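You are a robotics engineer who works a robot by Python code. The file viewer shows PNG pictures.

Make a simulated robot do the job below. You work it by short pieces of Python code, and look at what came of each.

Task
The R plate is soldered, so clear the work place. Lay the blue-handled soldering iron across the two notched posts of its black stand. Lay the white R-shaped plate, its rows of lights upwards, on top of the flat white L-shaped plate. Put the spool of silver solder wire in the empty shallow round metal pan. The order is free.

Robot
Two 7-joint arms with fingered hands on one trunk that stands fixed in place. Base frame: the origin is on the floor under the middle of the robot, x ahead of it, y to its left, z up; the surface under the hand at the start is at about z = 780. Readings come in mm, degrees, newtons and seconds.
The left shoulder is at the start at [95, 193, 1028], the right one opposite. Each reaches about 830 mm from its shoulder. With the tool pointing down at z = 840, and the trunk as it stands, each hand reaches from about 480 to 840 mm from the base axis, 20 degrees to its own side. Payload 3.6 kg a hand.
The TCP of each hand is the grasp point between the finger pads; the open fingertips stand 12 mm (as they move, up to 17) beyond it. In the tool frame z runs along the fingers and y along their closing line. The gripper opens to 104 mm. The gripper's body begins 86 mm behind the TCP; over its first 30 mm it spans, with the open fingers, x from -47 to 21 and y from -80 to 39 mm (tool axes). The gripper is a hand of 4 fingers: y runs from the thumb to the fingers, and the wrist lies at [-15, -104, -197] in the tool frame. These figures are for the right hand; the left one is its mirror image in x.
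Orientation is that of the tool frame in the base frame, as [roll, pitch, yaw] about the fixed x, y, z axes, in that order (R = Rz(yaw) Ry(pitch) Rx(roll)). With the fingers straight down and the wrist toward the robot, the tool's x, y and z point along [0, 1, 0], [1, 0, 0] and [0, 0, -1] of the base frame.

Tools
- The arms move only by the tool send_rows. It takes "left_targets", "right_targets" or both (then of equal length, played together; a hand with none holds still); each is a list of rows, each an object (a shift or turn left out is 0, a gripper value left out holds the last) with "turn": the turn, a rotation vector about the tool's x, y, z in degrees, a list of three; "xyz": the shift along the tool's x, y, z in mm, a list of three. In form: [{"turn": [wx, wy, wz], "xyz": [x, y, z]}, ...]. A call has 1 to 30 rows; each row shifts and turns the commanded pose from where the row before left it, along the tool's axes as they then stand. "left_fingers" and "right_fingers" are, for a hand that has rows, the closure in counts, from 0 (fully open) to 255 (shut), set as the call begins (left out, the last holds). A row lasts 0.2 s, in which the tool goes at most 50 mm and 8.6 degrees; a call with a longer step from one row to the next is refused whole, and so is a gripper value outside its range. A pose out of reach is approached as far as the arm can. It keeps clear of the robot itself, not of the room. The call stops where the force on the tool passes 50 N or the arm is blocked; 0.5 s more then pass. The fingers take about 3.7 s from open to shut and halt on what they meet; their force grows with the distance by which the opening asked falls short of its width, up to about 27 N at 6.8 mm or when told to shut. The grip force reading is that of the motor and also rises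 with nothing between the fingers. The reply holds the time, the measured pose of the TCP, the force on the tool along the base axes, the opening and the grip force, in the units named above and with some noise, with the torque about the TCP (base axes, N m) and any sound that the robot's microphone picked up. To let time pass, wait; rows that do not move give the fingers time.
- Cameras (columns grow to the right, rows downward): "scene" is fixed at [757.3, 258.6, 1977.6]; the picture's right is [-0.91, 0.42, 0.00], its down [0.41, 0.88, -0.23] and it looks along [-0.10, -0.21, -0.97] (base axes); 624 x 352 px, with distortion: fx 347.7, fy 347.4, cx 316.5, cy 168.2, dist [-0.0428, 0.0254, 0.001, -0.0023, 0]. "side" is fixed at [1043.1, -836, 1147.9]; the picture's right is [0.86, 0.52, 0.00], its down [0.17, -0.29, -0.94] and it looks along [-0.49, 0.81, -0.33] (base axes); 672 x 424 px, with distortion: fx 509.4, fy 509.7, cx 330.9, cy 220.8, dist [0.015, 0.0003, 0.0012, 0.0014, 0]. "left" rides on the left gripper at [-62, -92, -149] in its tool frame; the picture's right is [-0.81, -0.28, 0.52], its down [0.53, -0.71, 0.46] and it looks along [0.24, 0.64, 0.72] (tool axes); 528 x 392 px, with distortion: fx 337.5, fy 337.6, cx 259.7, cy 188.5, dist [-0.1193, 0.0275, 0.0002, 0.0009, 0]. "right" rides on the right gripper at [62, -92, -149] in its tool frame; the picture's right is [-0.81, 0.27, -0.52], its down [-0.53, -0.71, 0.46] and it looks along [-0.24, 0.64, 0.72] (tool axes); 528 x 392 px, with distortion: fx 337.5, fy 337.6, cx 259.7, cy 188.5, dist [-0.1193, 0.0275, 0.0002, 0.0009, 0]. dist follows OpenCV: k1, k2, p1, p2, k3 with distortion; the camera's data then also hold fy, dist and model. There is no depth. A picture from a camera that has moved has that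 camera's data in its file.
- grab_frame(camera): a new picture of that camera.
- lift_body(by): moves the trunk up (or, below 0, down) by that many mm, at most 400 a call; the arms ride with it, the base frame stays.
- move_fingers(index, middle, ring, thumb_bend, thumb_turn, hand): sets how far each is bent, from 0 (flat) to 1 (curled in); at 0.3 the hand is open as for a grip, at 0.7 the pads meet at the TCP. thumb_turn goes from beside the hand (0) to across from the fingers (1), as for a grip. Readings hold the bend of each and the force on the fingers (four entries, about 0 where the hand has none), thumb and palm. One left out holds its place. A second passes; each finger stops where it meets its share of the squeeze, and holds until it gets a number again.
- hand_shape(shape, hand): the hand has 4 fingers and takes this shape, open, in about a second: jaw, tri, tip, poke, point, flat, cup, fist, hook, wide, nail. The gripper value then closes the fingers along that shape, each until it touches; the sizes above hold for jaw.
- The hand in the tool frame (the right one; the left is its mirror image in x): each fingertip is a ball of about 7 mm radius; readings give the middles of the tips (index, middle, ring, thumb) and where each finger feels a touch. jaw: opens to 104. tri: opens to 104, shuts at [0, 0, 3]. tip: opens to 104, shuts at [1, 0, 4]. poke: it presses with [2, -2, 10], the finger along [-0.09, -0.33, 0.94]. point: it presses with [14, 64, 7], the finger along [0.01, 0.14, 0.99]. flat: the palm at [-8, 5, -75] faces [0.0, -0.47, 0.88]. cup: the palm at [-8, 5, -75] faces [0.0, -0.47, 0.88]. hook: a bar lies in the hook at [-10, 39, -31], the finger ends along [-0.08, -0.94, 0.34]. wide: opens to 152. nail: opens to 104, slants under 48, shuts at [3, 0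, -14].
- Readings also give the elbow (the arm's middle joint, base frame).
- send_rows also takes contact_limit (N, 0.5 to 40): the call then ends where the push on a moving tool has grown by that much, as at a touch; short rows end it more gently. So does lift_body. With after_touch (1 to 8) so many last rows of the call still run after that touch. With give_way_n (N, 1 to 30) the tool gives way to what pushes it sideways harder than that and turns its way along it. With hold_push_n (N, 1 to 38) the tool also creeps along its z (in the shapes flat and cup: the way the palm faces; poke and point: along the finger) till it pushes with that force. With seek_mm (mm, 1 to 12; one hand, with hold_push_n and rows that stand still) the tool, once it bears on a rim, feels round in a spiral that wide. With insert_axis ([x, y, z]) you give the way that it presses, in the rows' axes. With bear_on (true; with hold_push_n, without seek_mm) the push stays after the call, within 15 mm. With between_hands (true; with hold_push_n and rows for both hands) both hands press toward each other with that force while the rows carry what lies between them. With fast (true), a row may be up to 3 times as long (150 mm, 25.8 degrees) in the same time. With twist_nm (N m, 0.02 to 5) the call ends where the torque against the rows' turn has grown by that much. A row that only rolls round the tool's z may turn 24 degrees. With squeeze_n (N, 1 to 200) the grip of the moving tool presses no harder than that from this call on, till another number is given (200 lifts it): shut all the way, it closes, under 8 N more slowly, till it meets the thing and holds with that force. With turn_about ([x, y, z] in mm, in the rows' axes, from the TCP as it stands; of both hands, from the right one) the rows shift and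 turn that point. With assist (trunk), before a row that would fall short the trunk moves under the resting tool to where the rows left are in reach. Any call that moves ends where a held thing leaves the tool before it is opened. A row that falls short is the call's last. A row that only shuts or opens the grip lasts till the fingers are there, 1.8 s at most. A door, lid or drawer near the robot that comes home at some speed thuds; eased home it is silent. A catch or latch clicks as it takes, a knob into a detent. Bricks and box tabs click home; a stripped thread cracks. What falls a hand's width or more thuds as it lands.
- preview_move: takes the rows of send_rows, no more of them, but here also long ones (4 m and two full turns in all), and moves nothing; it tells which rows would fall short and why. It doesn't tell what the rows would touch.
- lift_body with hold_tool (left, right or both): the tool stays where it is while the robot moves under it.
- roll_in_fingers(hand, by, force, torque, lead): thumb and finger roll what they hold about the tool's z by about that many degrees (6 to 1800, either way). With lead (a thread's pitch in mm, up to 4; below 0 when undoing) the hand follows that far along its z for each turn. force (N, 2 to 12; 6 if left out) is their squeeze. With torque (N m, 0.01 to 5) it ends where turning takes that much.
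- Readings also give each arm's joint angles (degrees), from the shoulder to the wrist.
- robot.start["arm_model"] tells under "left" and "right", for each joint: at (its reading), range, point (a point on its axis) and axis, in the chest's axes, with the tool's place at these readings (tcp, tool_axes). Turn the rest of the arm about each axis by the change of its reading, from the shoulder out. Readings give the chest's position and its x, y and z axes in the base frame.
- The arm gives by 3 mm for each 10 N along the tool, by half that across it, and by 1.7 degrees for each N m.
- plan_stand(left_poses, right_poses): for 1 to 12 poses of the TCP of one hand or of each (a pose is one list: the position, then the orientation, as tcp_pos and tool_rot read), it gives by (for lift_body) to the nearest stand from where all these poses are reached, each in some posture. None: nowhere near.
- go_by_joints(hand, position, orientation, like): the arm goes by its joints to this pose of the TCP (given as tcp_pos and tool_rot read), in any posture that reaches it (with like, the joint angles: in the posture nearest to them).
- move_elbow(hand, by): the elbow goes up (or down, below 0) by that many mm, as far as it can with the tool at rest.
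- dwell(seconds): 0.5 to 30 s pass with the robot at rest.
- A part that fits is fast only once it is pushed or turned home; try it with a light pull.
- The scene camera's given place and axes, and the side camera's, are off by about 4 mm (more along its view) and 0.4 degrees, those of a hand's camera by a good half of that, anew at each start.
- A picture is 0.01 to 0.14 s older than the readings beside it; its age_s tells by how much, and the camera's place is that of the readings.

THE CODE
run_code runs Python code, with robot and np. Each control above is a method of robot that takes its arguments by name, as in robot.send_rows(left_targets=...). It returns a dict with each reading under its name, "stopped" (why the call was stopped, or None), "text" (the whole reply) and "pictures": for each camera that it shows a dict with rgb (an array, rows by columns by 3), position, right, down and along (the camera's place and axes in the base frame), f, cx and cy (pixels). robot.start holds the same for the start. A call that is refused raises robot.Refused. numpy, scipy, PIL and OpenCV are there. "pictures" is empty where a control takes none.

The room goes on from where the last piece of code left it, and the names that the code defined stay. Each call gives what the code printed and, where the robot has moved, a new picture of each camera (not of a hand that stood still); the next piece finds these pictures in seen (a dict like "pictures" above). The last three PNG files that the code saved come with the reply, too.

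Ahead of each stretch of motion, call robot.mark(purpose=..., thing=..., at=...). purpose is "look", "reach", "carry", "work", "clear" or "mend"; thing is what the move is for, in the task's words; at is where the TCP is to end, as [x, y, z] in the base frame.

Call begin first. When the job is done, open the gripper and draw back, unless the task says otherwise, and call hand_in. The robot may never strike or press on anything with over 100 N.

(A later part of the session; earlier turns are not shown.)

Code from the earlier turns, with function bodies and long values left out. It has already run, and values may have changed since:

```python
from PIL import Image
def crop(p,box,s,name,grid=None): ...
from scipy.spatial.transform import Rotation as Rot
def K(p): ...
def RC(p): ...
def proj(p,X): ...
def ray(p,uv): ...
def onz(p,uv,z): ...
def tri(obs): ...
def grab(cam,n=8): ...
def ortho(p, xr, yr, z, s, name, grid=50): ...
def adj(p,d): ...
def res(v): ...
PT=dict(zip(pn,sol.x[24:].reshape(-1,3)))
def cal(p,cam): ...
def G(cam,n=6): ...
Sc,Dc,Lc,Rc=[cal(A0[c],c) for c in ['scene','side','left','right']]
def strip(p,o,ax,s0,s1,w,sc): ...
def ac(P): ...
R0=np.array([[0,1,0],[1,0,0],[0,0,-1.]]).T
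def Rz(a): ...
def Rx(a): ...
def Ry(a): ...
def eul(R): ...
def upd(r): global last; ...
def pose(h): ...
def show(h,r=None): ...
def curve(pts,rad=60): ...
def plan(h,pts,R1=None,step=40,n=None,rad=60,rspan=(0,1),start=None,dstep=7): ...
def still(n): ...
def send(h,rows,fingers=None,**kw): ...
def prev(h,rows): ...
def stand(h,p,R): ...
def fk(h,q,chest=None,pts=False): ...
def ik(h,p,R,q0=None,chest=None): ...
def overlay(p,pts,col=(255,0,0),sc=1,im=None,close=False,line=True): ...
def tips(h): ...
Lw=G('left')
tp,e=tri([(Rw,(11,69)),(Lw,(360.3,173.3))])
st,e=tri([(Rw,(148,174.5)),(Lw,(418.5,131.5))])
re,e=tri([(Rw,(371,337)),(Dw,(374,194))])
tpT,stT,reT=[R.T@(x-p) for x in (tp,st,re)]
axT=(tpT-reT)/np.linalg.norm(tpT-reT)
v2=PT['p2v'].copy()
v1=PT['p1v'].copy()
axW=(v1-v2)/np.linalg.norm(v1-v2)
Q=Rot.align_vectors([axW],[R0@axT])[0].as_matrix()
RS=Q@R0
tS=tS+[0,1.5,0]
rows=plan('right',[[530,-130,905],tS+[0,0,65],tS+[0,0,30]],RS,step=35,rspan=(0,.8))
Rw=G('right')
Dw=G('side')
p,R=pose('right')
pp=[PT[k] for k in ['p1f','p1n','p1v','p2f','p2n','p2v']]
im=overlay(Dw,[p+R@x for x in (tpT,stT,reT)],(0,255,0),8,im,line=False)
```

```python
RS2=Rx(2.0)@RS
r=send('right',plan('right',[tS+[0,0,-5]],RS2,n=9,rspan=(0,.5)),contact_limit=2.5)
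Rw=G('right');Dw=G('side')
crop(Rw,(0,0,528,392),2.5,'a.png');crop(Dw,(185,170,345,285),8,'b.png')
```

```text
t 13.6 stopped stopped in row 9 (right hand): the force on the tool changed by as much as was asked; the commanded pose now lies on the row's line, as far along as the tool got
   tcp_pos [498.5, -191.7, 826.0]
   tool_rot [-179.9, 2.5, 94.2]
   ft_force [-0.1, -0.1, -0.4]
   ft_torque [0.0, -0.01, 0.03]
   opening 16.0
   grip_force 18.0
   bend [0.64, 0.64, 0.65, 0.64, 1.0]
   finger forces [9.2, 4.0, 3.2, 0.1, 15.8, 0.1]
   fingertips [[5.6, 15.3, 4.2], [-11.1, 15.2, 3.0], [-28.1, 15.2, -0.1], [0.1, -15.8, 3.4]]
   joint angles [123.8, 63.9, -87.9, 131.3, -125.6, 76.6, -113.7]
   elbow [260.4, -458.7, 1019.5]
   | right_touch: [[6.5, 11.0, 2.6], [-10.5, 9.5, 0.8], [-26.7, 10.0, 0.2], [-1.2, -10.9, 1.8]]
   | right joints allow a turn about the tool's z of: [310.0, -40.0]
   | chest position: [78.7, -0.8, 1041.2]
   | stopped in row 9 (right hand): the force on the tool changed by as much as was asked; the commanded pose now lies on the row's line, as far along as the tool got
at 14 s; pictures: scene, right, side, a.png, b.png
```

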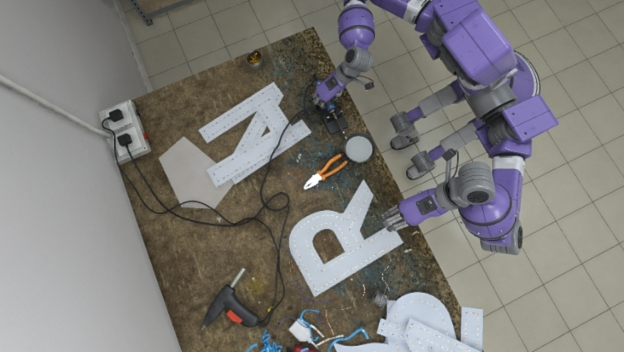

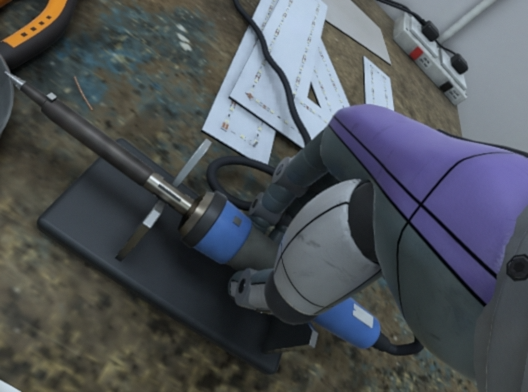

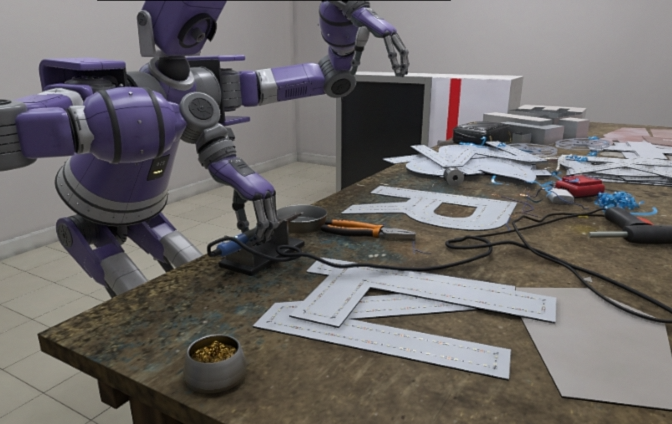

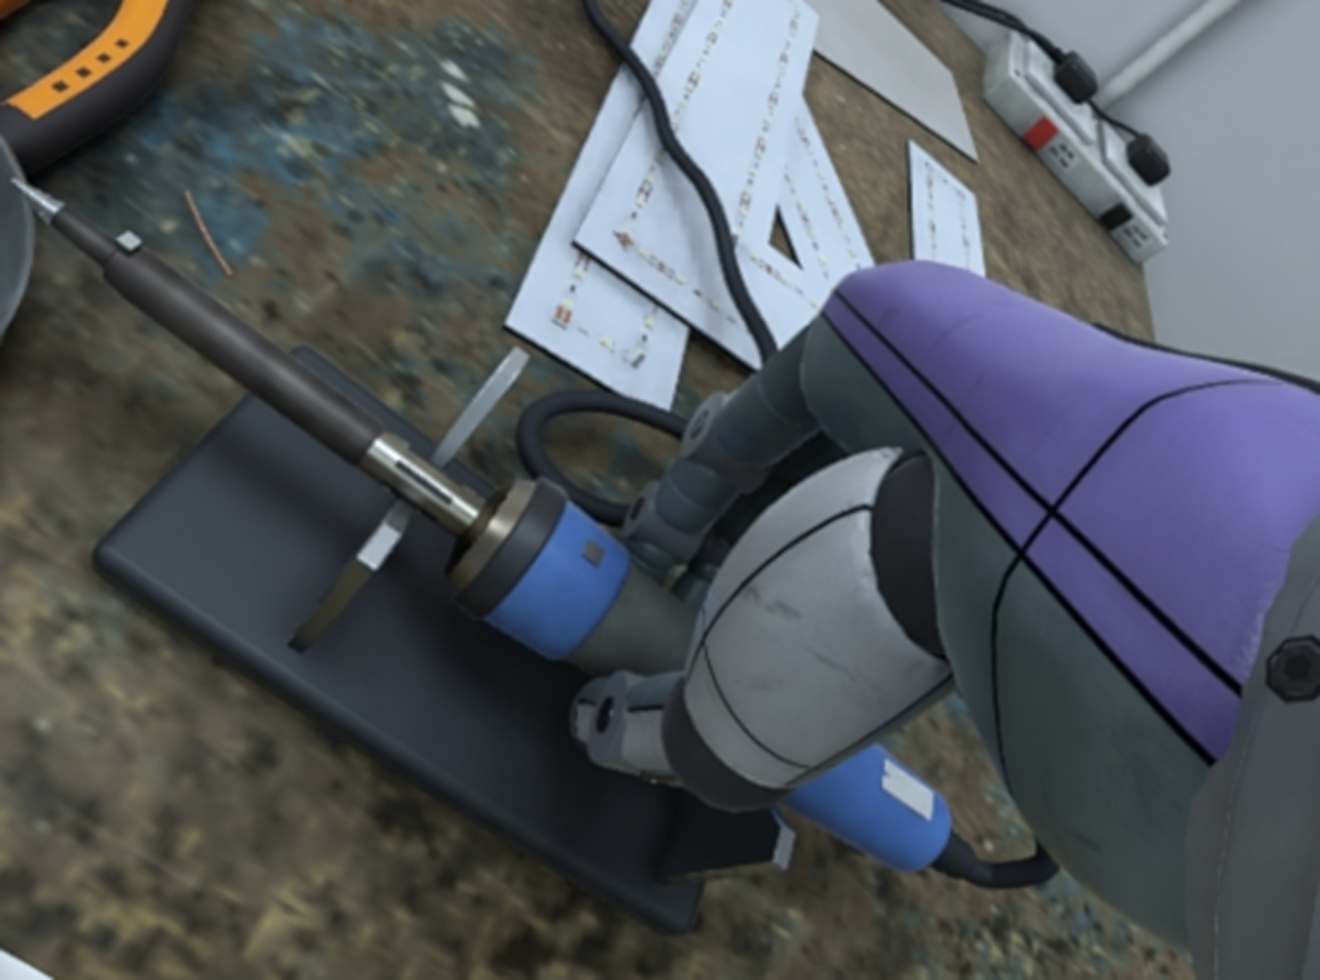

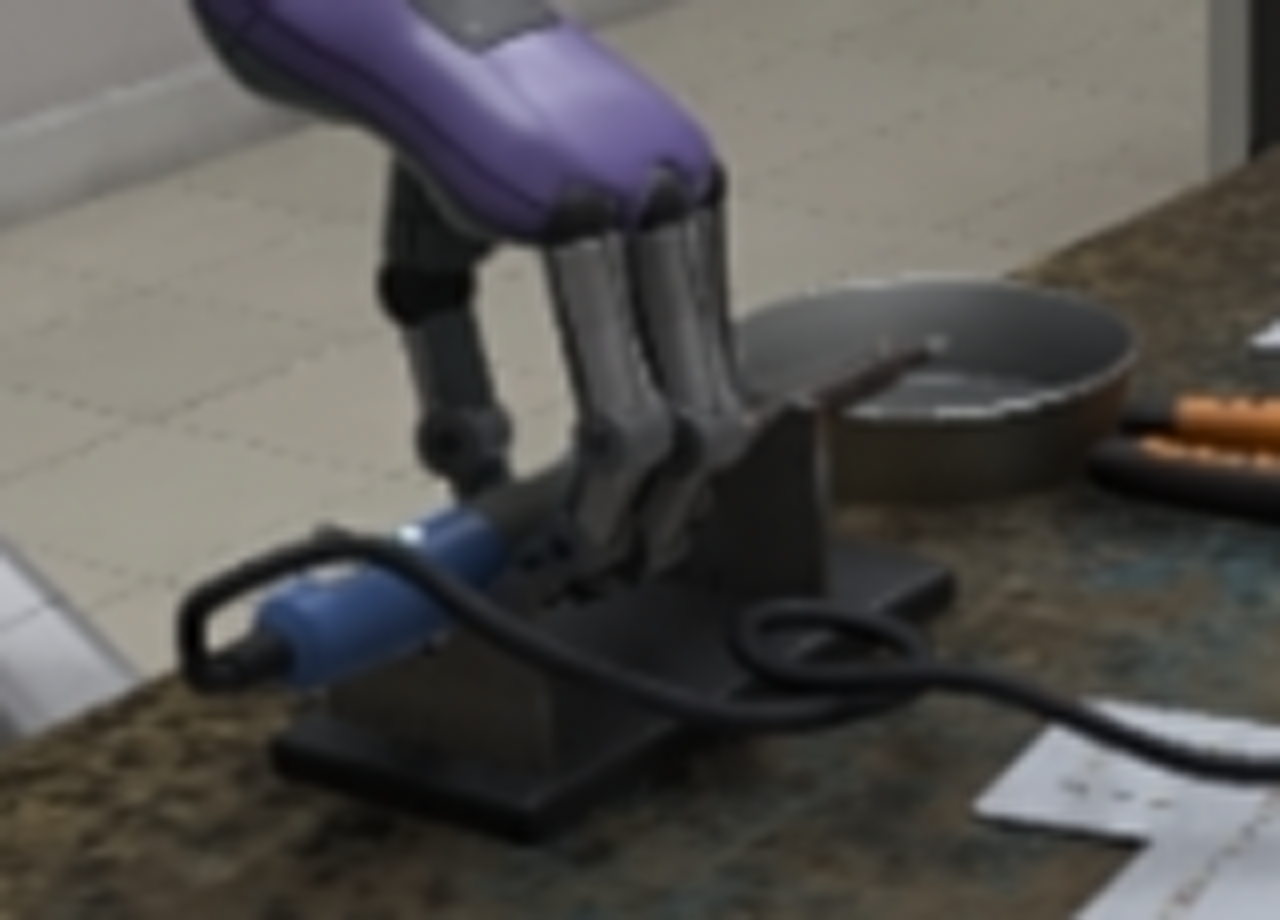

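```python
park=[480,-370,1020]
robot.mark(purpose='clear',thing='blue-handled soldering iron',at=park)
r=send('right',still(1),fingers=145)
p,R=pose('right')
if r['right_opening']>36:
    r=send('right',plan('right',[p+[0,0,100],park],Rz(-15)@R0,step=35,rspan=(.3,1),rad=50),fingers=60)
Dw=G('side');crop(Dw,(185,170,345,285),8,'b.png')
ortho(G('scene'),(380,1050),(-400,600),780,1.3,'a.png');
```

```text
t 15.2 stopped None
   tcp_pos [498.5, -191.8, 826.4]
   tool_rot [-179.9, 2.6, 94.1]
   ft_force [0.1, -1.1, 0.3]
   ft_torque [0.0, 0.0, -0.03]
   opening 43.0
   grip_force 0.1
   bend [0.53, 0.52, 0.53, 0.54, 1.0]
   finger forces [0.0, 0.0, 0.0, 0.0, 0.0, 0.0]
   fingertips [[6.7, 28.8, 4.4], [-9.7, 29.6, 4.9], [-28.1, 30.0, -0.5], [-0.3, -30.2, 2.7]]
   joint angles [123.8, 63.9, -87.8, 131.3, -125.6, 76.7, -113.7]
   elbow [260.4, -458.7, 1019.5]
   | left_mean force: [0.12, -0.03, 0.02]
   | right_mean force: [0.27, 0.06, -0.51]
   | right joints allow a turn about the tool's z of: [310.0, -40.0]
   | chest position: [78.6, -0.8, 1041.2]
t 17.7 stopped None
   tcp_pos [481.8, -369.3, 1019.8]
   tool_rot [-179.9, 0.1, 75.2]
   ft_force [-1.3, -0.7, -0.3]
   ft_torque [-0.02, 0.0, 0.01]
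   opening 81.4
   grip_force 0.1
   bend [0.4, 0.39, 0.39, 0.39, 0.99]
   finger forces [0.0, 0.0, 0.0, 0.0, 0.0, 0.0]
   fingertips [[6.0, 46.4, 4.1], [-11.5, 47.3, 3.9], [-27.0, 46.3, -0.1], [0.3, -47.1, 3.7]]
   joint angles [143.4, 79.1, -71.3, 113.7, -100.6, 96.3, -134.7]
   elbow [172.5, -493.8, 1060.9]
   | right joints allow a turn about the tool's z of: [50.0, -30.0]
   | chest position: [78.6, -0.9, 1041.3]
at 18 s; pictures: scene, right, side, b.png, a.png
```

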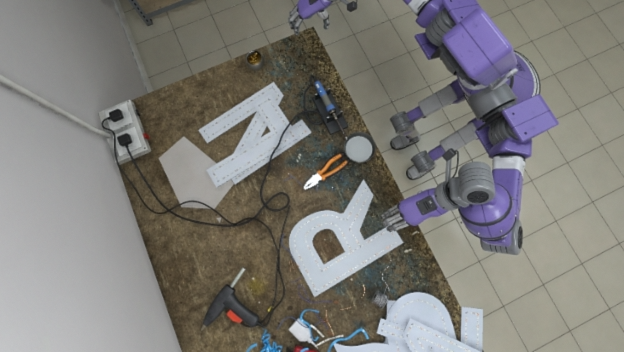

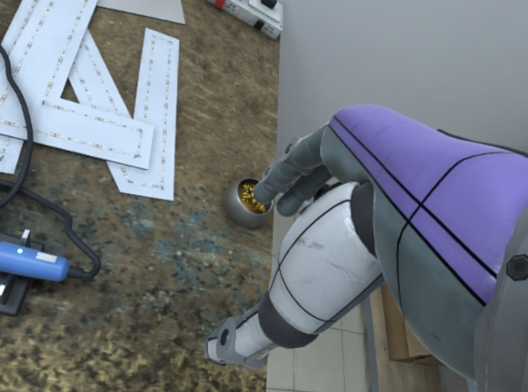

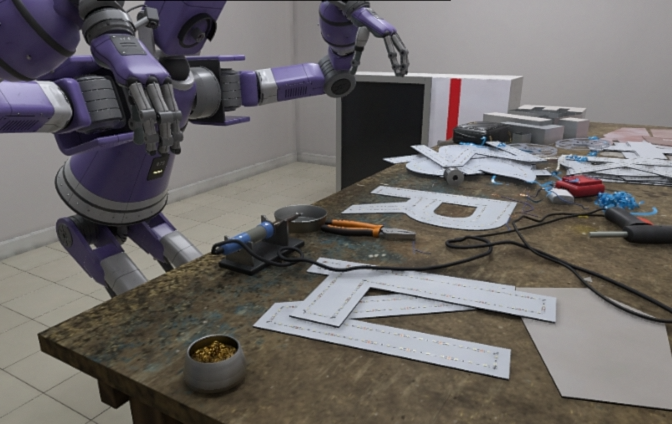

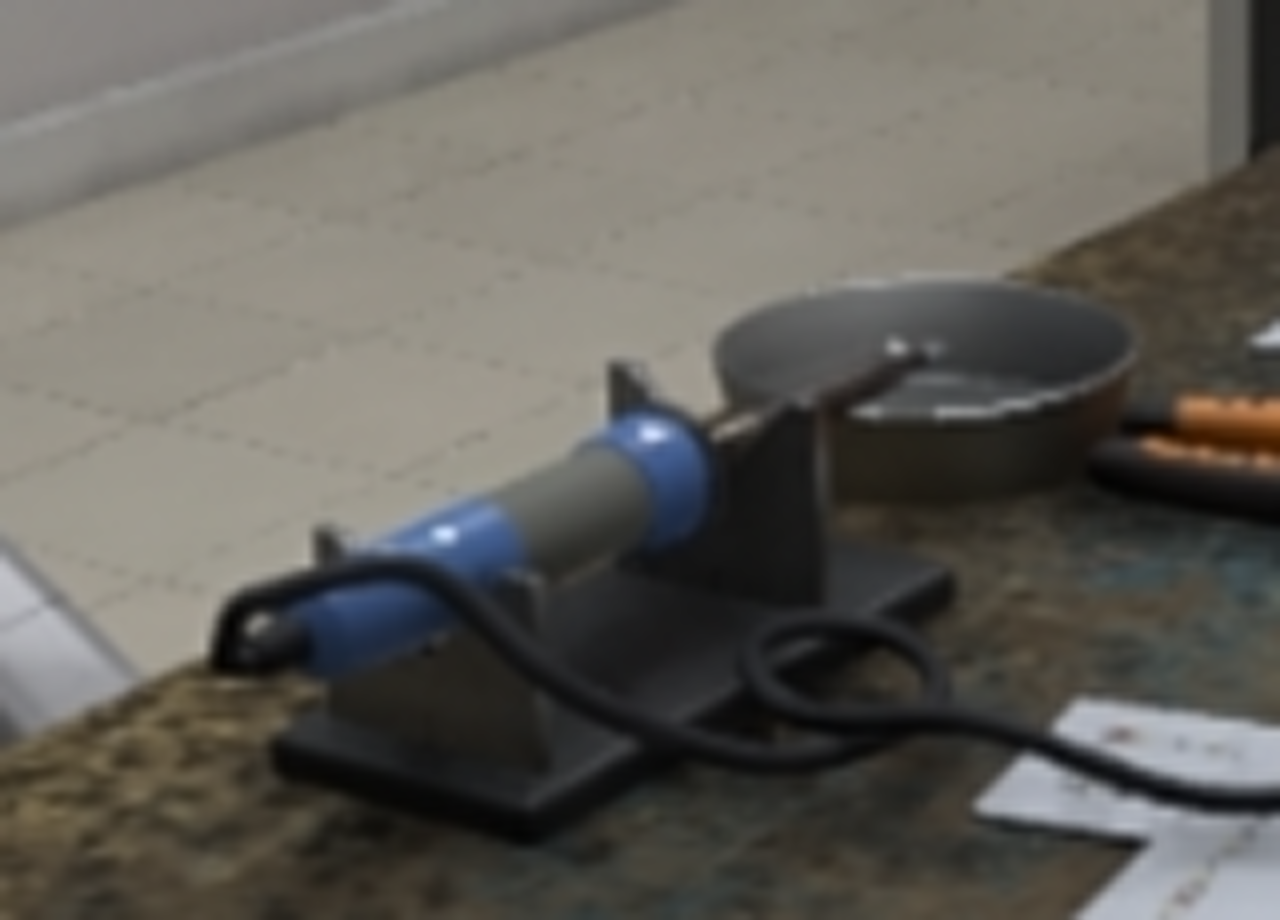

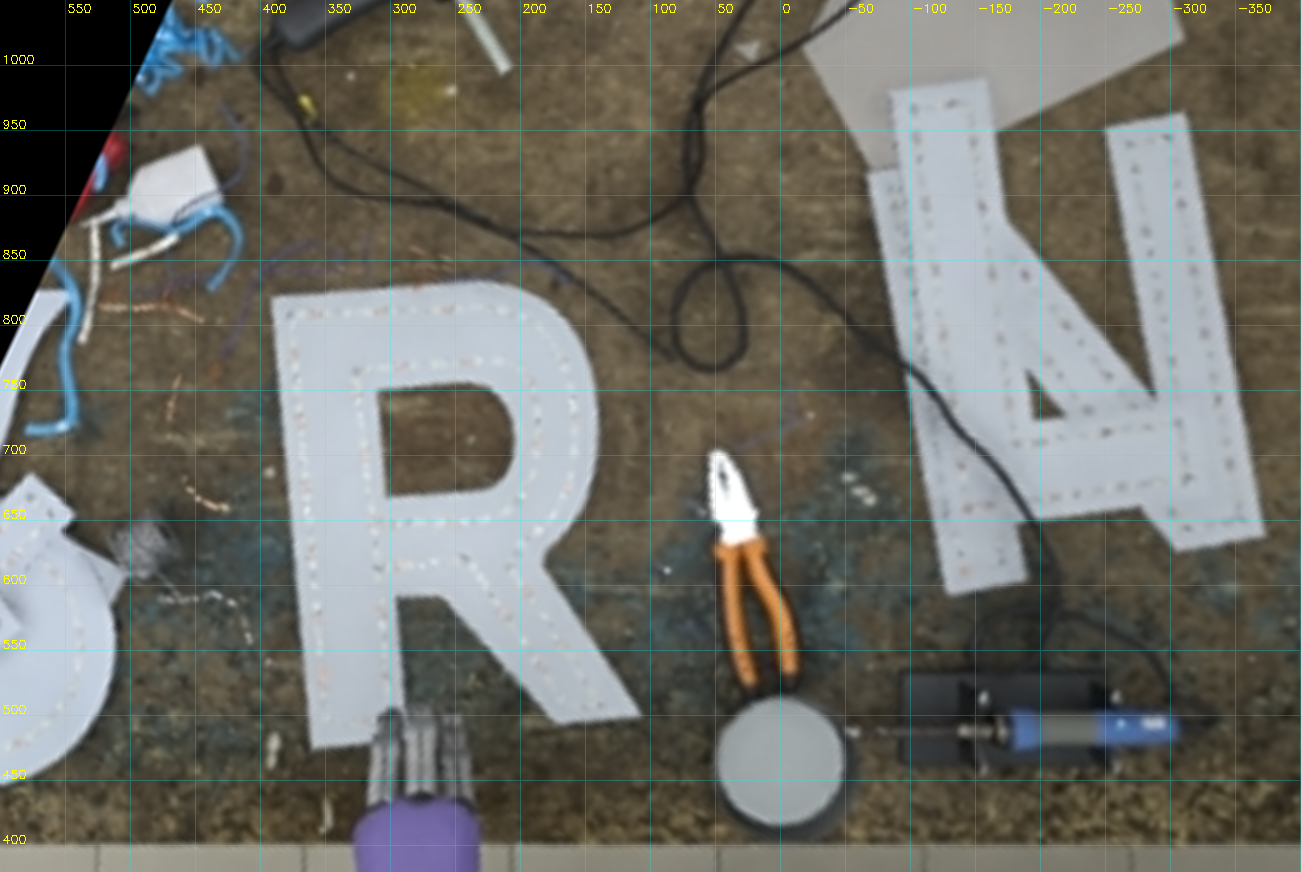

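```python
import re as RE
def probe(h,p,R):
    t=robot.preview_move(**{h+'_targets':plan(h,[p],R,n=12)})['text']
    if t.startswith('every'): return 'ok'
    m=RE.search(r'trunk moved by (-?[\d.]+)',t)
    if m: return m.group(1)
    if 'another posture' in t: return 'post'
    return '--'
for y in (-130,-170):
  for yw in (10,0,-15,-30):
    print('left',y,yw,[(x,probe('left',[x,y,797],Rz(yw)@R0)) for x in range(700,841,20)])
for yw in (10,-10):
    print('right',yw,[(x,probe('right',[x,-175,797],Rz(yw)@R0)) for x in range(780,921,20)])
for yw in (0,15):
    print('right pick',yw,[(y,probe('right',[630,y,790],Rz(yw)@R0)) for y in range(200,291,15)])
```

```text
left -130 10 [(700, 'ok'), (720, '-100.0'), (740, '--'), (760, '--'), (780, '--'), (800, '--'), (820, '--'), (840, '--')]
left -130 0 [(700, 'ok'), (720, '-50.0'), (740, '-150.0'), (760, '--'), (780, '--'), (800, '--'), (820, '--'), (840, '--')]
left -130 -15 [(700, 'ok'), (720, 'ok'), (740, '-100.0'), (760, '--'), (780, '--'), (800, '--'), (820, '--'), (840, '--')]
left -130 -30 [(700, 'ok'), (720, 'ok'), (740, '-100.0'), (760, '--'), (780, '--'), (800, '--'), (820, '--'), (840, '--')]
left -170 10 [(700, '--'), (720, '--'), (740, '--'), (760, '--'), (780, '--'), (800, '--'), (820, '--'), (840, '--')]
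left -170 0 [(700, '-150.0'), (720, '--'), (740, '--'), (760, '--'), (780, '--'), (800, '--'), (820, '--'), (840, '--')]
left -170 -15 [(700, 'ok'), (720, '-150.0'), (740, '--'), (760, '--'), (780, '--'), (800, '--'), (820, '--'), (840, '--')]
left -170 -30 [(700, 'ok'), (720, '-100.0'), (740, '--'), (760, '--'), (780, '--'), (800, '--'), (820, '--'), (840, '--')]
right 10 [(780, 'ok'), (800, '-50.0'), (820, '-100.0'), (840, '--'), (860, '--'), (880, '--'), (900, '--'), (920, '--')]
right -10 [(780, 'ok'), (800, 'ok'), (820, '-100.0'), (840, '--'), (860, '--'), (880, '--'), (900, '--'), (920, '--')]
right pick 0 [(200, 'ok'), (215, 'ok'), (230, '--'), (245, '--'), (260, '--'), (275, '--'), (290, '--')]
right pick 15 [(200, 'ok'), (215, 'ok'), (230, 'ok'), (245, '--'), (260, '--'), (275, '--'), (290, '--')]
at 18 s; pictures: scene, side
```

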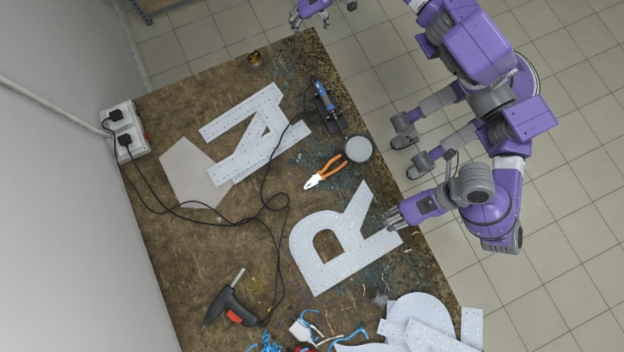

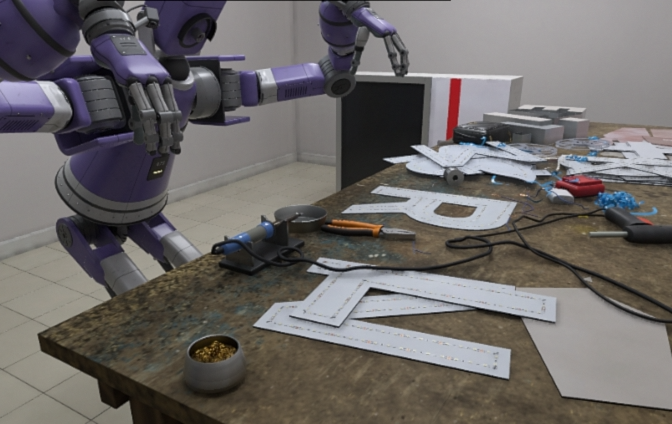

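```python
Sw=G('scene',10);Dw=G('side',10)
def circ(c,n,r,k=48):
    n=np.array(n,float);n/=np.linalg.norm(n);a=np.cross(n,[0.01,0.02,1] if abs(n[2])<.9 else [1,0,0]);a/=np.linalg.norm(a);b=np.cross(n,a)
    t=np.linspace(0,2*np.pi,k); return np.array(c)+r*(np.outer(np.cos(t),a)+np.outer(np.sin(t),b))
f1=PT['spoolf'];f2=onz(Sw,(384.6,302.3),802.7);print(f1,f2,np.linalg.norm(f2-f1)); sa=(f2-f1)/np.linalg.norm(f2-f1);print(np.degrees(np.arctan2(sa[1],sa[0])))
panc=np.array([464,0,812.]);
def two(p,box,sc,curves):
    im=None
    for c in curves: im=overlay(p,c,sc=sc,im=im)
    return im[box[1]*sc:box[3]*sc,box[0]*sc:box[2]*sc]
cs=[circ(f1,sa,23),circ(f2,sa,23),circ(panc,[0,0,1],54),circ([464,0,782],[0,0,1],49)]
Image.fromarray(np.vstack([np.hstack([two(Sw,(355,275,415,325),10,cs),two(Dw,(425,150,485,200),10,cs)]),np.hstack([two(Sw,(330,122,390,172),10,cs),two(Dw,(270,195,330,245),10,cs)])])).save('a.png')
sc_=(f1+f2)/2; yawS=np.degrees(np.arctan2(sa[1],sa[0]))-90; RSp=Rz(yawS)@R0
ra=plan('left',[sc_+[-15,-25,140],sc_+[0,0,75]],RSp)
rb=plan('left',[sc_],RSp,start=(sc_+[0,0,75],RSp))
rc=plan('left',[sc_+[0,0,90],[464,5,890],[464,5,808]],Rz(-10)@R0,start=(sc_,RSp),n=12)
prev('left',ra+rb+rc)
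```

```text
[642.69548395 469.76613741 802.6625183 ] [622.62346958 500.98382076 802.7       ] 37.113756481363545
122.73977611463823
every row is in reach
left fingertips at the last pose, as now bent (base frame): [[519.0, -11.0, 807.0], [523.0, 5.0, 806.0], [527.0, 22.0, 810.0], [405.0, 15.0, 808.0]]
at 18 s; pictures: scene, side, a.png
```

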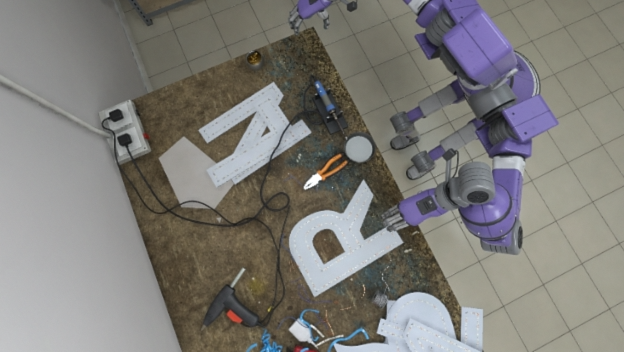

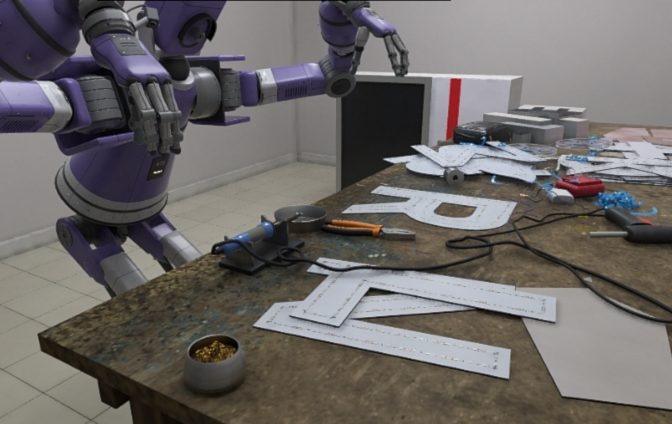

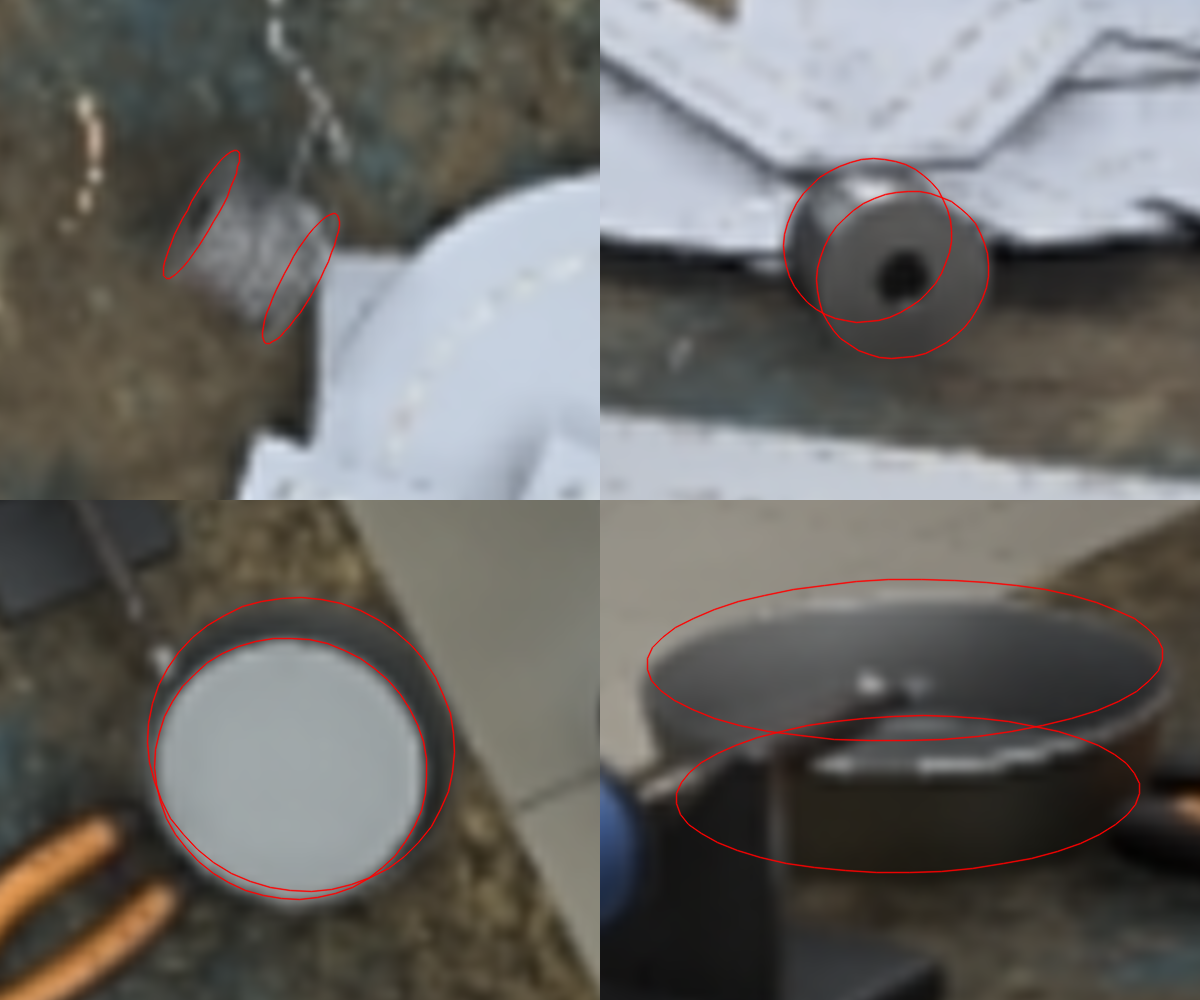

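```python
robot.mark(purpose='reach',thing='spool of silver solder wire',at=sc_.round(0).tolist())
r=upd(robot.hand_shape(shape='tri',hand='left')); show('left',r)
r=send('left',plan('left',[sc_+[-15,-25,140],sc_+[0,0,70]],RSp),fingers=85)
Lw=G('left')
im=two(Lw,(0,0,528,392),3,cs[:2])
im=overlay(Lw,tips('left'),(0,255,0),3,im,line=False);im=overlay(Lw,tips('left')-[0,0,70],(255,255,0),3,im,line=False)
Image.fromarray(im).save('a.png')
```

```text
t 18.6 stopped None
   tcp_pos [504.4, 259.8, 1080.7]
   tool_rot [-180.0, -0.1, 89.9]
   ft_force [-0.2, 0.1, 0.3]
   ft_torque [-0.03, 0.0, 0.02]
   opening 102.2
   grip_force 0.0
   bend [0.31, 0.3, 0.94, 0.3, 0.97]
   finger forces [0.0, 0.0, 0.1, 0.0, 0.1, 0.0]
   fingertips [[-7.9, 57.4, 3.3], [8.5, 58.8, 4.2], [25.1, -7.1, -52.7], [0.1, -58.4, 2.3]]
   joint angles [128.4, 53.2, -39.9, 107.5, 75.5, -114.9, 42.1]
   elbow [297.0, 430.1, 1058.2]
   | chest position: [78.6, -0.8, 1041.3]
t 21.2 stopped None
   tcp_pos [630.8, 485.6, 872.2]
   tool_rot [-179.7, 0.2, 122.9]
   ft_force [0.4, 0.3, 0.0]
   ft_torque [0.02, 0.0, 0.02]
   opening 70.4
   grip_force 0.1
   bend [0.43, 0.43, 0.95, 0.43, 0.99]
   finger forces [0.0, 0.0, 0.0, 0.0, 0.0, 0.0]
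   fingertips [[-9.7, 40.9, 4.5], [8.7, 41.3, 3.6], [24.8, -7.1, -54.9], [-0.3, -44.0, 2.8]]
   joint angles [108.3, 62.4, -54.1, 76.3, 52.7, -78.9, 41.1]
   elbow [256.5, 458.1, 995.6]
   | left joints allow a turn about the tool's z of: [70.0, -80.0]
   | chest position: [78.5, -0.7, 1041.4]
at 21 s; pictures: scene, left, side, a.png
```

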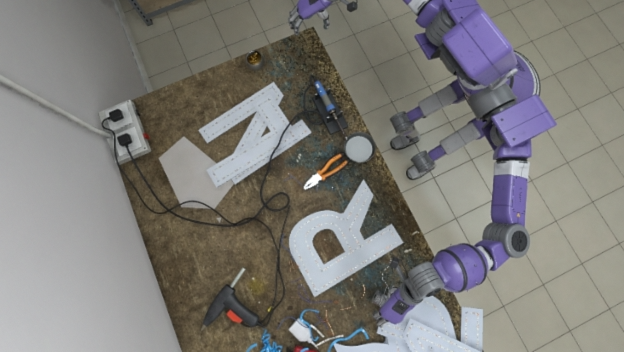

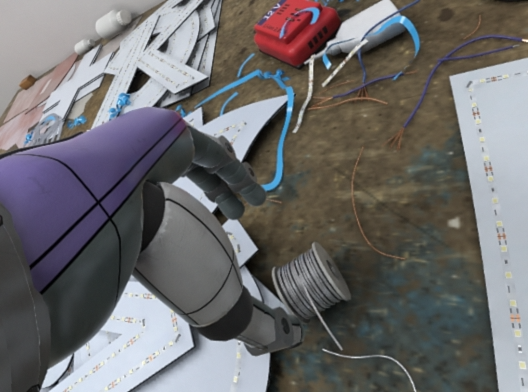

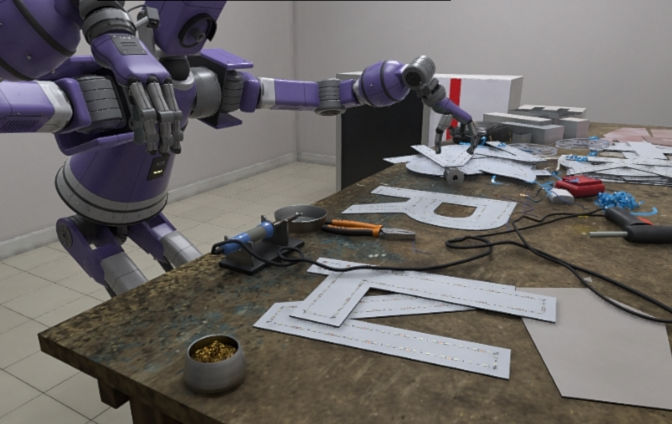

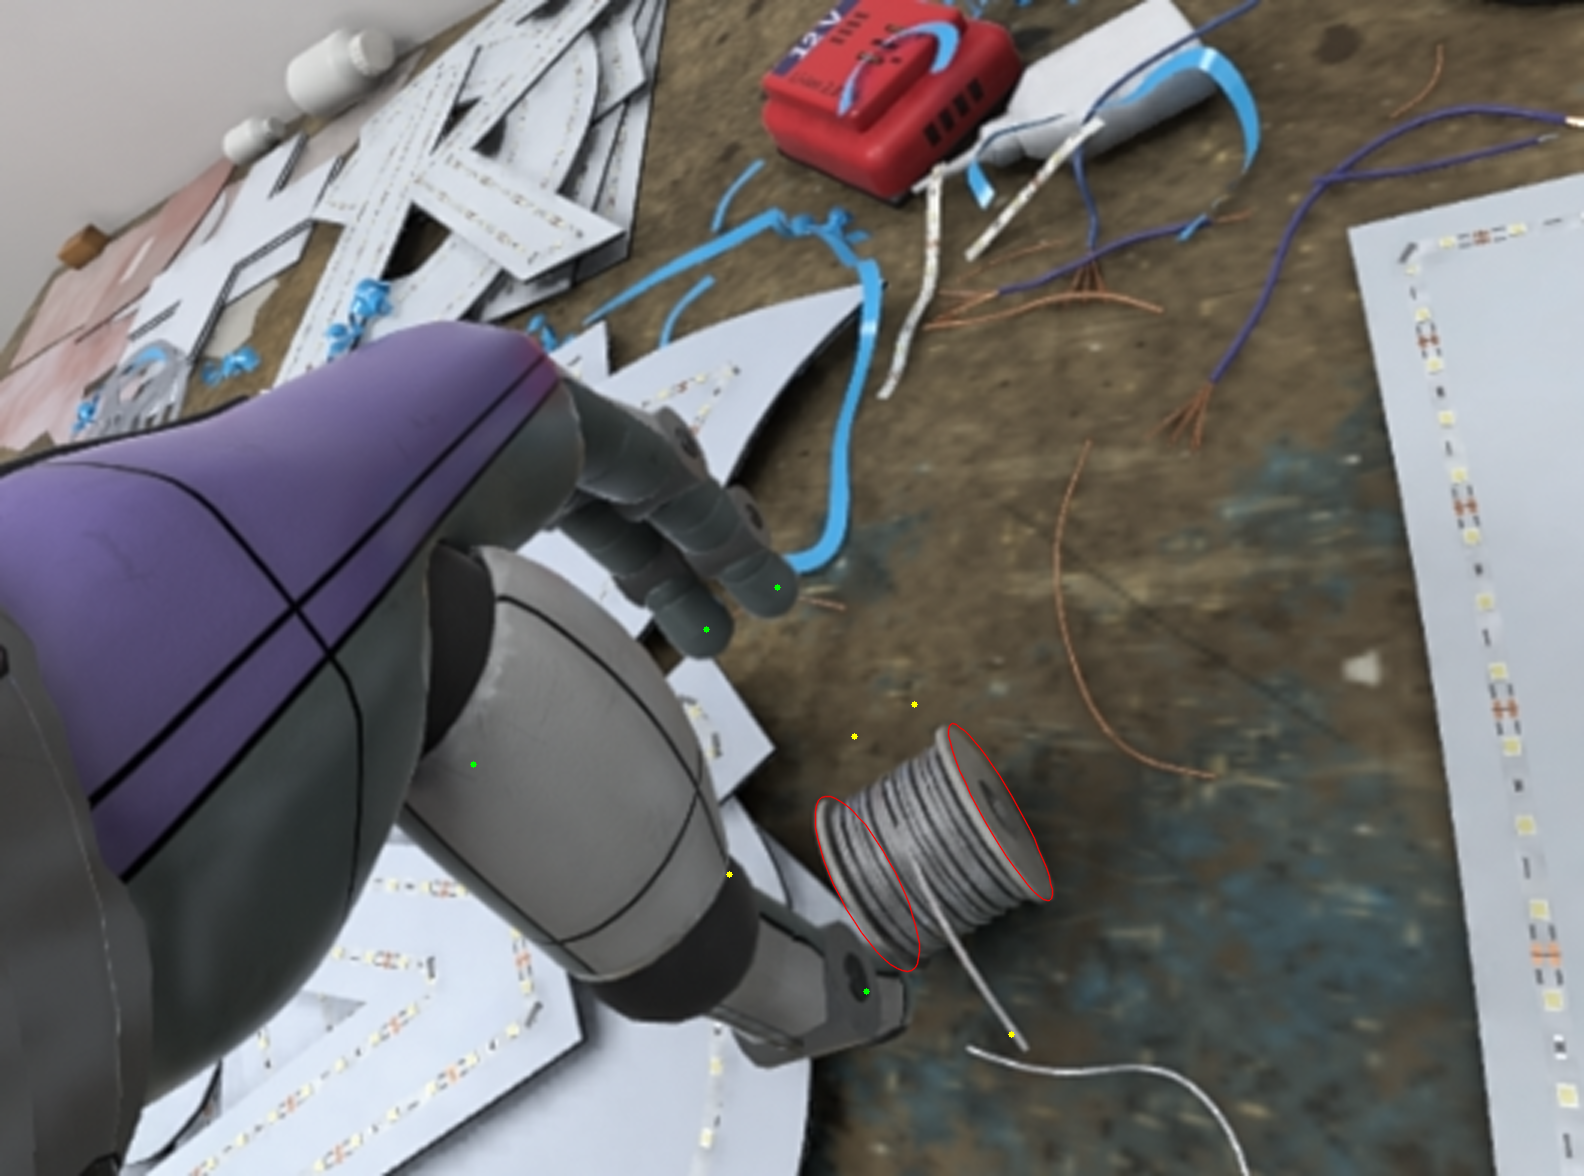

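```python
p,R=pose('left')
for uv in [(386.5,286),(385.5,288.5)]:
    X,e=tri([(Lw,(341.3,349.5)),(Sw,uv)]);print(X,e,RSp.T@(X-sc_))
X=onz(Lw,(304,284),823);print(RSp.T@(X-sc_))
for z in (825,815,805,795): print(z,RSp.T@(onz(Lw,(341.3,349.5),z)-sc_),proj(Sw,onz(Lw,(341.3,349.5),z)))
print(tri([(Lw,(449,76.3)),(Lc,(238.3,196.7)),(Dc,(516.8,202)),(Sc,(314,297))]))
```

```text
[591.8 461.8 787.5] [array([ 0.4, -0.3]), array([0.1, 0. ])] [  2.26804893 -47.11828132  15.18125915]
[593.  474.3 750. ] [array([ 0.9, -0.6]), array([0.2, 0.1])] [ 12.13325381 -39.34861384  52.68125915]
[ -0.91369623  -7.99730412 -20.31874085]
825 [ -7.80670752 -54.84289427 -22.31874085] [[387.3953981  283.29758597]]
815 [ -5.04089284 -52.80253509 -12.31874085] [[387.19422851 284.05212457]]
805 [ -2.27507817 -50.76217592  -2.31874085] [[386.99628151 284.79444245]]
795 [  0.49073651 -48.72181675   7.68125915] [[386.80148056 285.52483372]]
(array([821.7, 391.9, 782.4]), [array([-0.2,  0.8]), array([-0.1, -0.4]), array([ 0.1, -0. ]), array([ 0. , -0.1])])
at 21 s; pictures: none, as the robot has not moved
```

```python
r=send('left',plan('left',[sc_+[0,0,2]],RSp,step=18),fingers=100)
if r['stopped'] is None and np.linalg.norm(r['left_ft_force'])<4:
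    r=send('left',still(1),fingers=255,squeeze_n=14)
crop(G('left'),(130,100,400,380),4,'a.png')
```

```text
t 22.7 stopped None
   tcp_pos [632.3, 484.0, 806.1]
   tool_rot [179.9, -0.1, 122.9]
   ft_force [-0.1, 0.5, -1.1]
   ft_torque [0.02, -0.03, 0.01]
   opening 64.6
   grip_force 0.1
   bend [0.45, 0.46, 0.95, 0.44, 0.99]
   finger forces [0.0, 0.1, 0.0, 0.0, 0.0, 0.1]
   fingertips [[-9.4, 39.7, 3.5], [9.3, 39.1, 3.4], [24.8, -7.1, -54.9], [0.5, -39.8, 2.7]]
   joint angles [101.7, 63.2, -57.7, 76.8, 51.1, -69.9, 45.7]
   elbow [249.0, 459.7, 973.3]
   | left joints allow a turn about the tool's z of: [70.0, -80.0]
   | chest position: [78.2, 0.2, 1040.4]
t 24.6 stopped None
   tcp_pos [632.2, 484.0, 805.6]
   tool_rot [179.9, -0.1, 122.9]
   ft_force [0.8, -0.2, -0.7]
   ft_torque [0.0, 0.03, 0.0]
   opening 36.8
   grip_force 14.4
   bend [0.55, 0.58, 0.98, 0.55, 1.0]
   finger forces [4.7, 7.2, 0.0, 0.0, 12.3, 0.0]
   fingertips [[-8.2, 26.0, 3.3], [8.7, 22.9, 4.2], [24.7, -7.1, -60.3], [0.5, -25.4, 2.9]]
   joint angles [101.7, 63.2, -57.7, 76.8, 51.1, -69.9, 45.7]
   elbow [249.0, 459.7, 973.3]
   | left_mean force: [-0.06, 0.15, -0.23]
   | left_touch: [[-9.3, 22.0, 3.7], [8.5, 18.6, 3.1], -, [1.5, -20.7, 1.9]]
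   | right_mean force: [0.0, 0.0, 0.08]
   | left joints allow a turn about the tool's z of: [70.0, -80.0]
   | chest position: [78.2, 0.2, 1040.4]
at 25 s; pictures: scene, left, side, a.png
```

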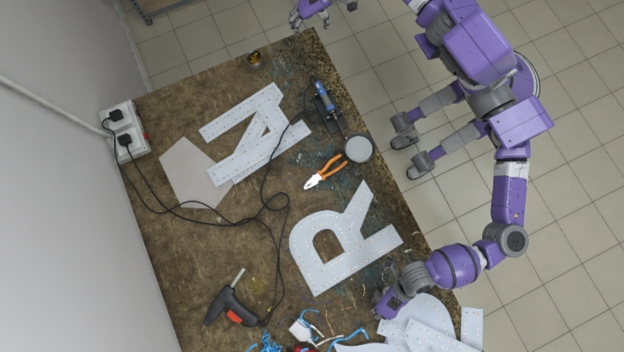

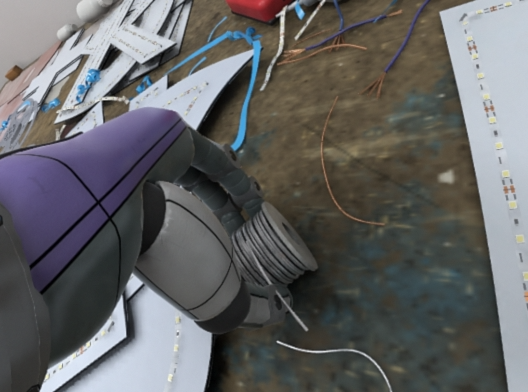

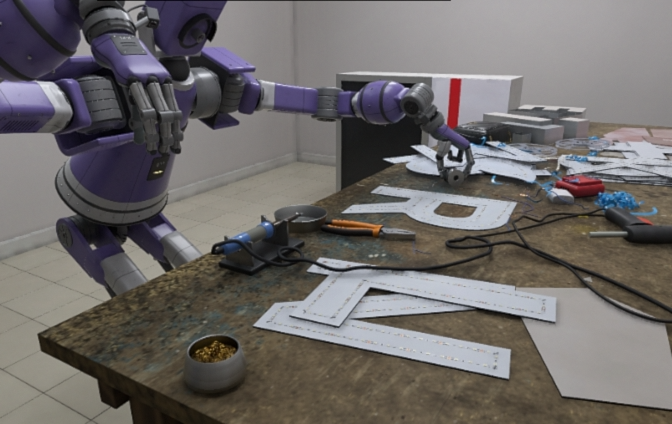

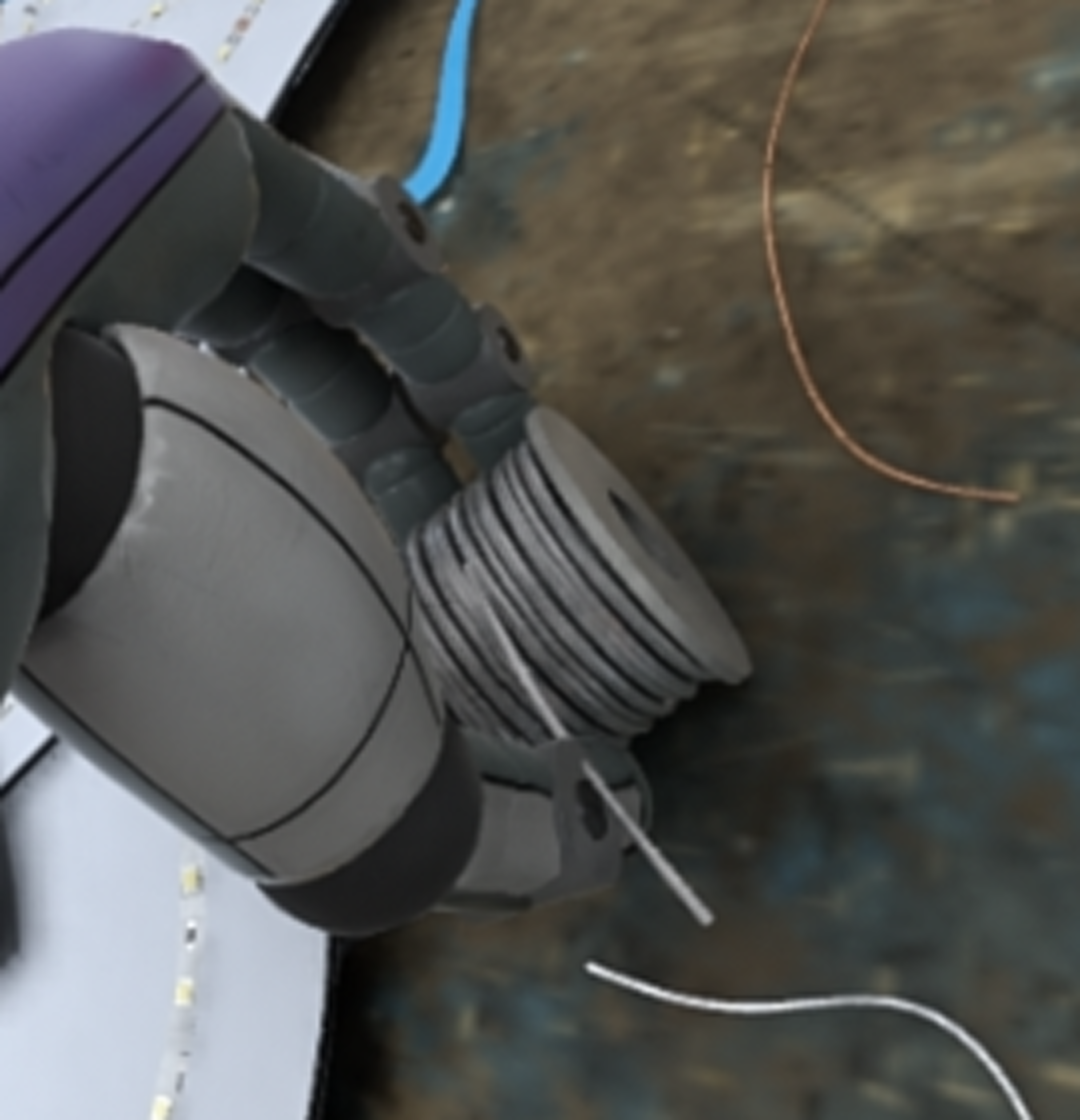

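```python
tP=np.array([468,2,807.]); RP=Rz(5)@R0
robot.mark(purpose='carry',thing='spool of silver solder wire',at=tP.tolist())
p,R=pose('left')
rows=plan('left',[p+[0,-3,85],tP+[0,8,85],tP+[0,0,32]],RP,step=40,rspan=(.12,.9))
t=robot.preview_move(left_targets=rows)['text'];print(t)
if t.startswith('every'):
    r=send('left',rows)
    Lw=G('left');Dw=G('side')
    cs=[circ([464.5,0,807],[0,0,1],55),circ([464.5,0,782],[0,0,1],48)]
    Image.fromarray(two(Lw,(0,0,528,392),2,cs)).save('a.png');Image.fromarray(two(Dw,(230,150,370,260),8,cs)).save('b.png')
```

```text
every row is in reach
left fingertips at the last pose, as now bent (base frame): [[493.0, -2.0, 835.0], [489.0, 15.0, 834.0], [458.0, 28.0, 898.0], [441.0, 2.0, 835.0]]
t 28.6 stopped None
   tcp_pos [465.9, 5.2, 837.7]
   tool_rot [180.0, 0.0, 94.7]
   ft_force [-0.4, 0.3, -1.4]
   ft_torque [0.0, 0.03, 0.03]
   opening 35.9
   grip_force 14.1
   bend [0.56, 0.58, 1.0, 0.55, 1.0]
   finger forces [4.6, 7.4, 0.0, 0.0, 12.3, 0.1]
   fingertips [[-8.7, 25.8, 3.9], [8.7, 22.9, 4.2], [24.5, -4.4, -66.4], [0.2, -26.4, 2.7]]
   joint angles [126.5, 25.3, -89.0, 127.0, 54.7, -100.3, 102.7]
   elbow [390.0, 298.4, 1032.6]
   | left_touch: [[-9.7, 21.0, 2.6], [7.6, 18.3, 2.9], -, [1.1, -22.3, 2.8]]
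   | left joints allow a turn about the tool's z of: [250.0, -80.0]
   | chest position: [78.2, -0.4, 1041.7]
at 29 s; pictures: scene, left, side, a.png, b.png
```

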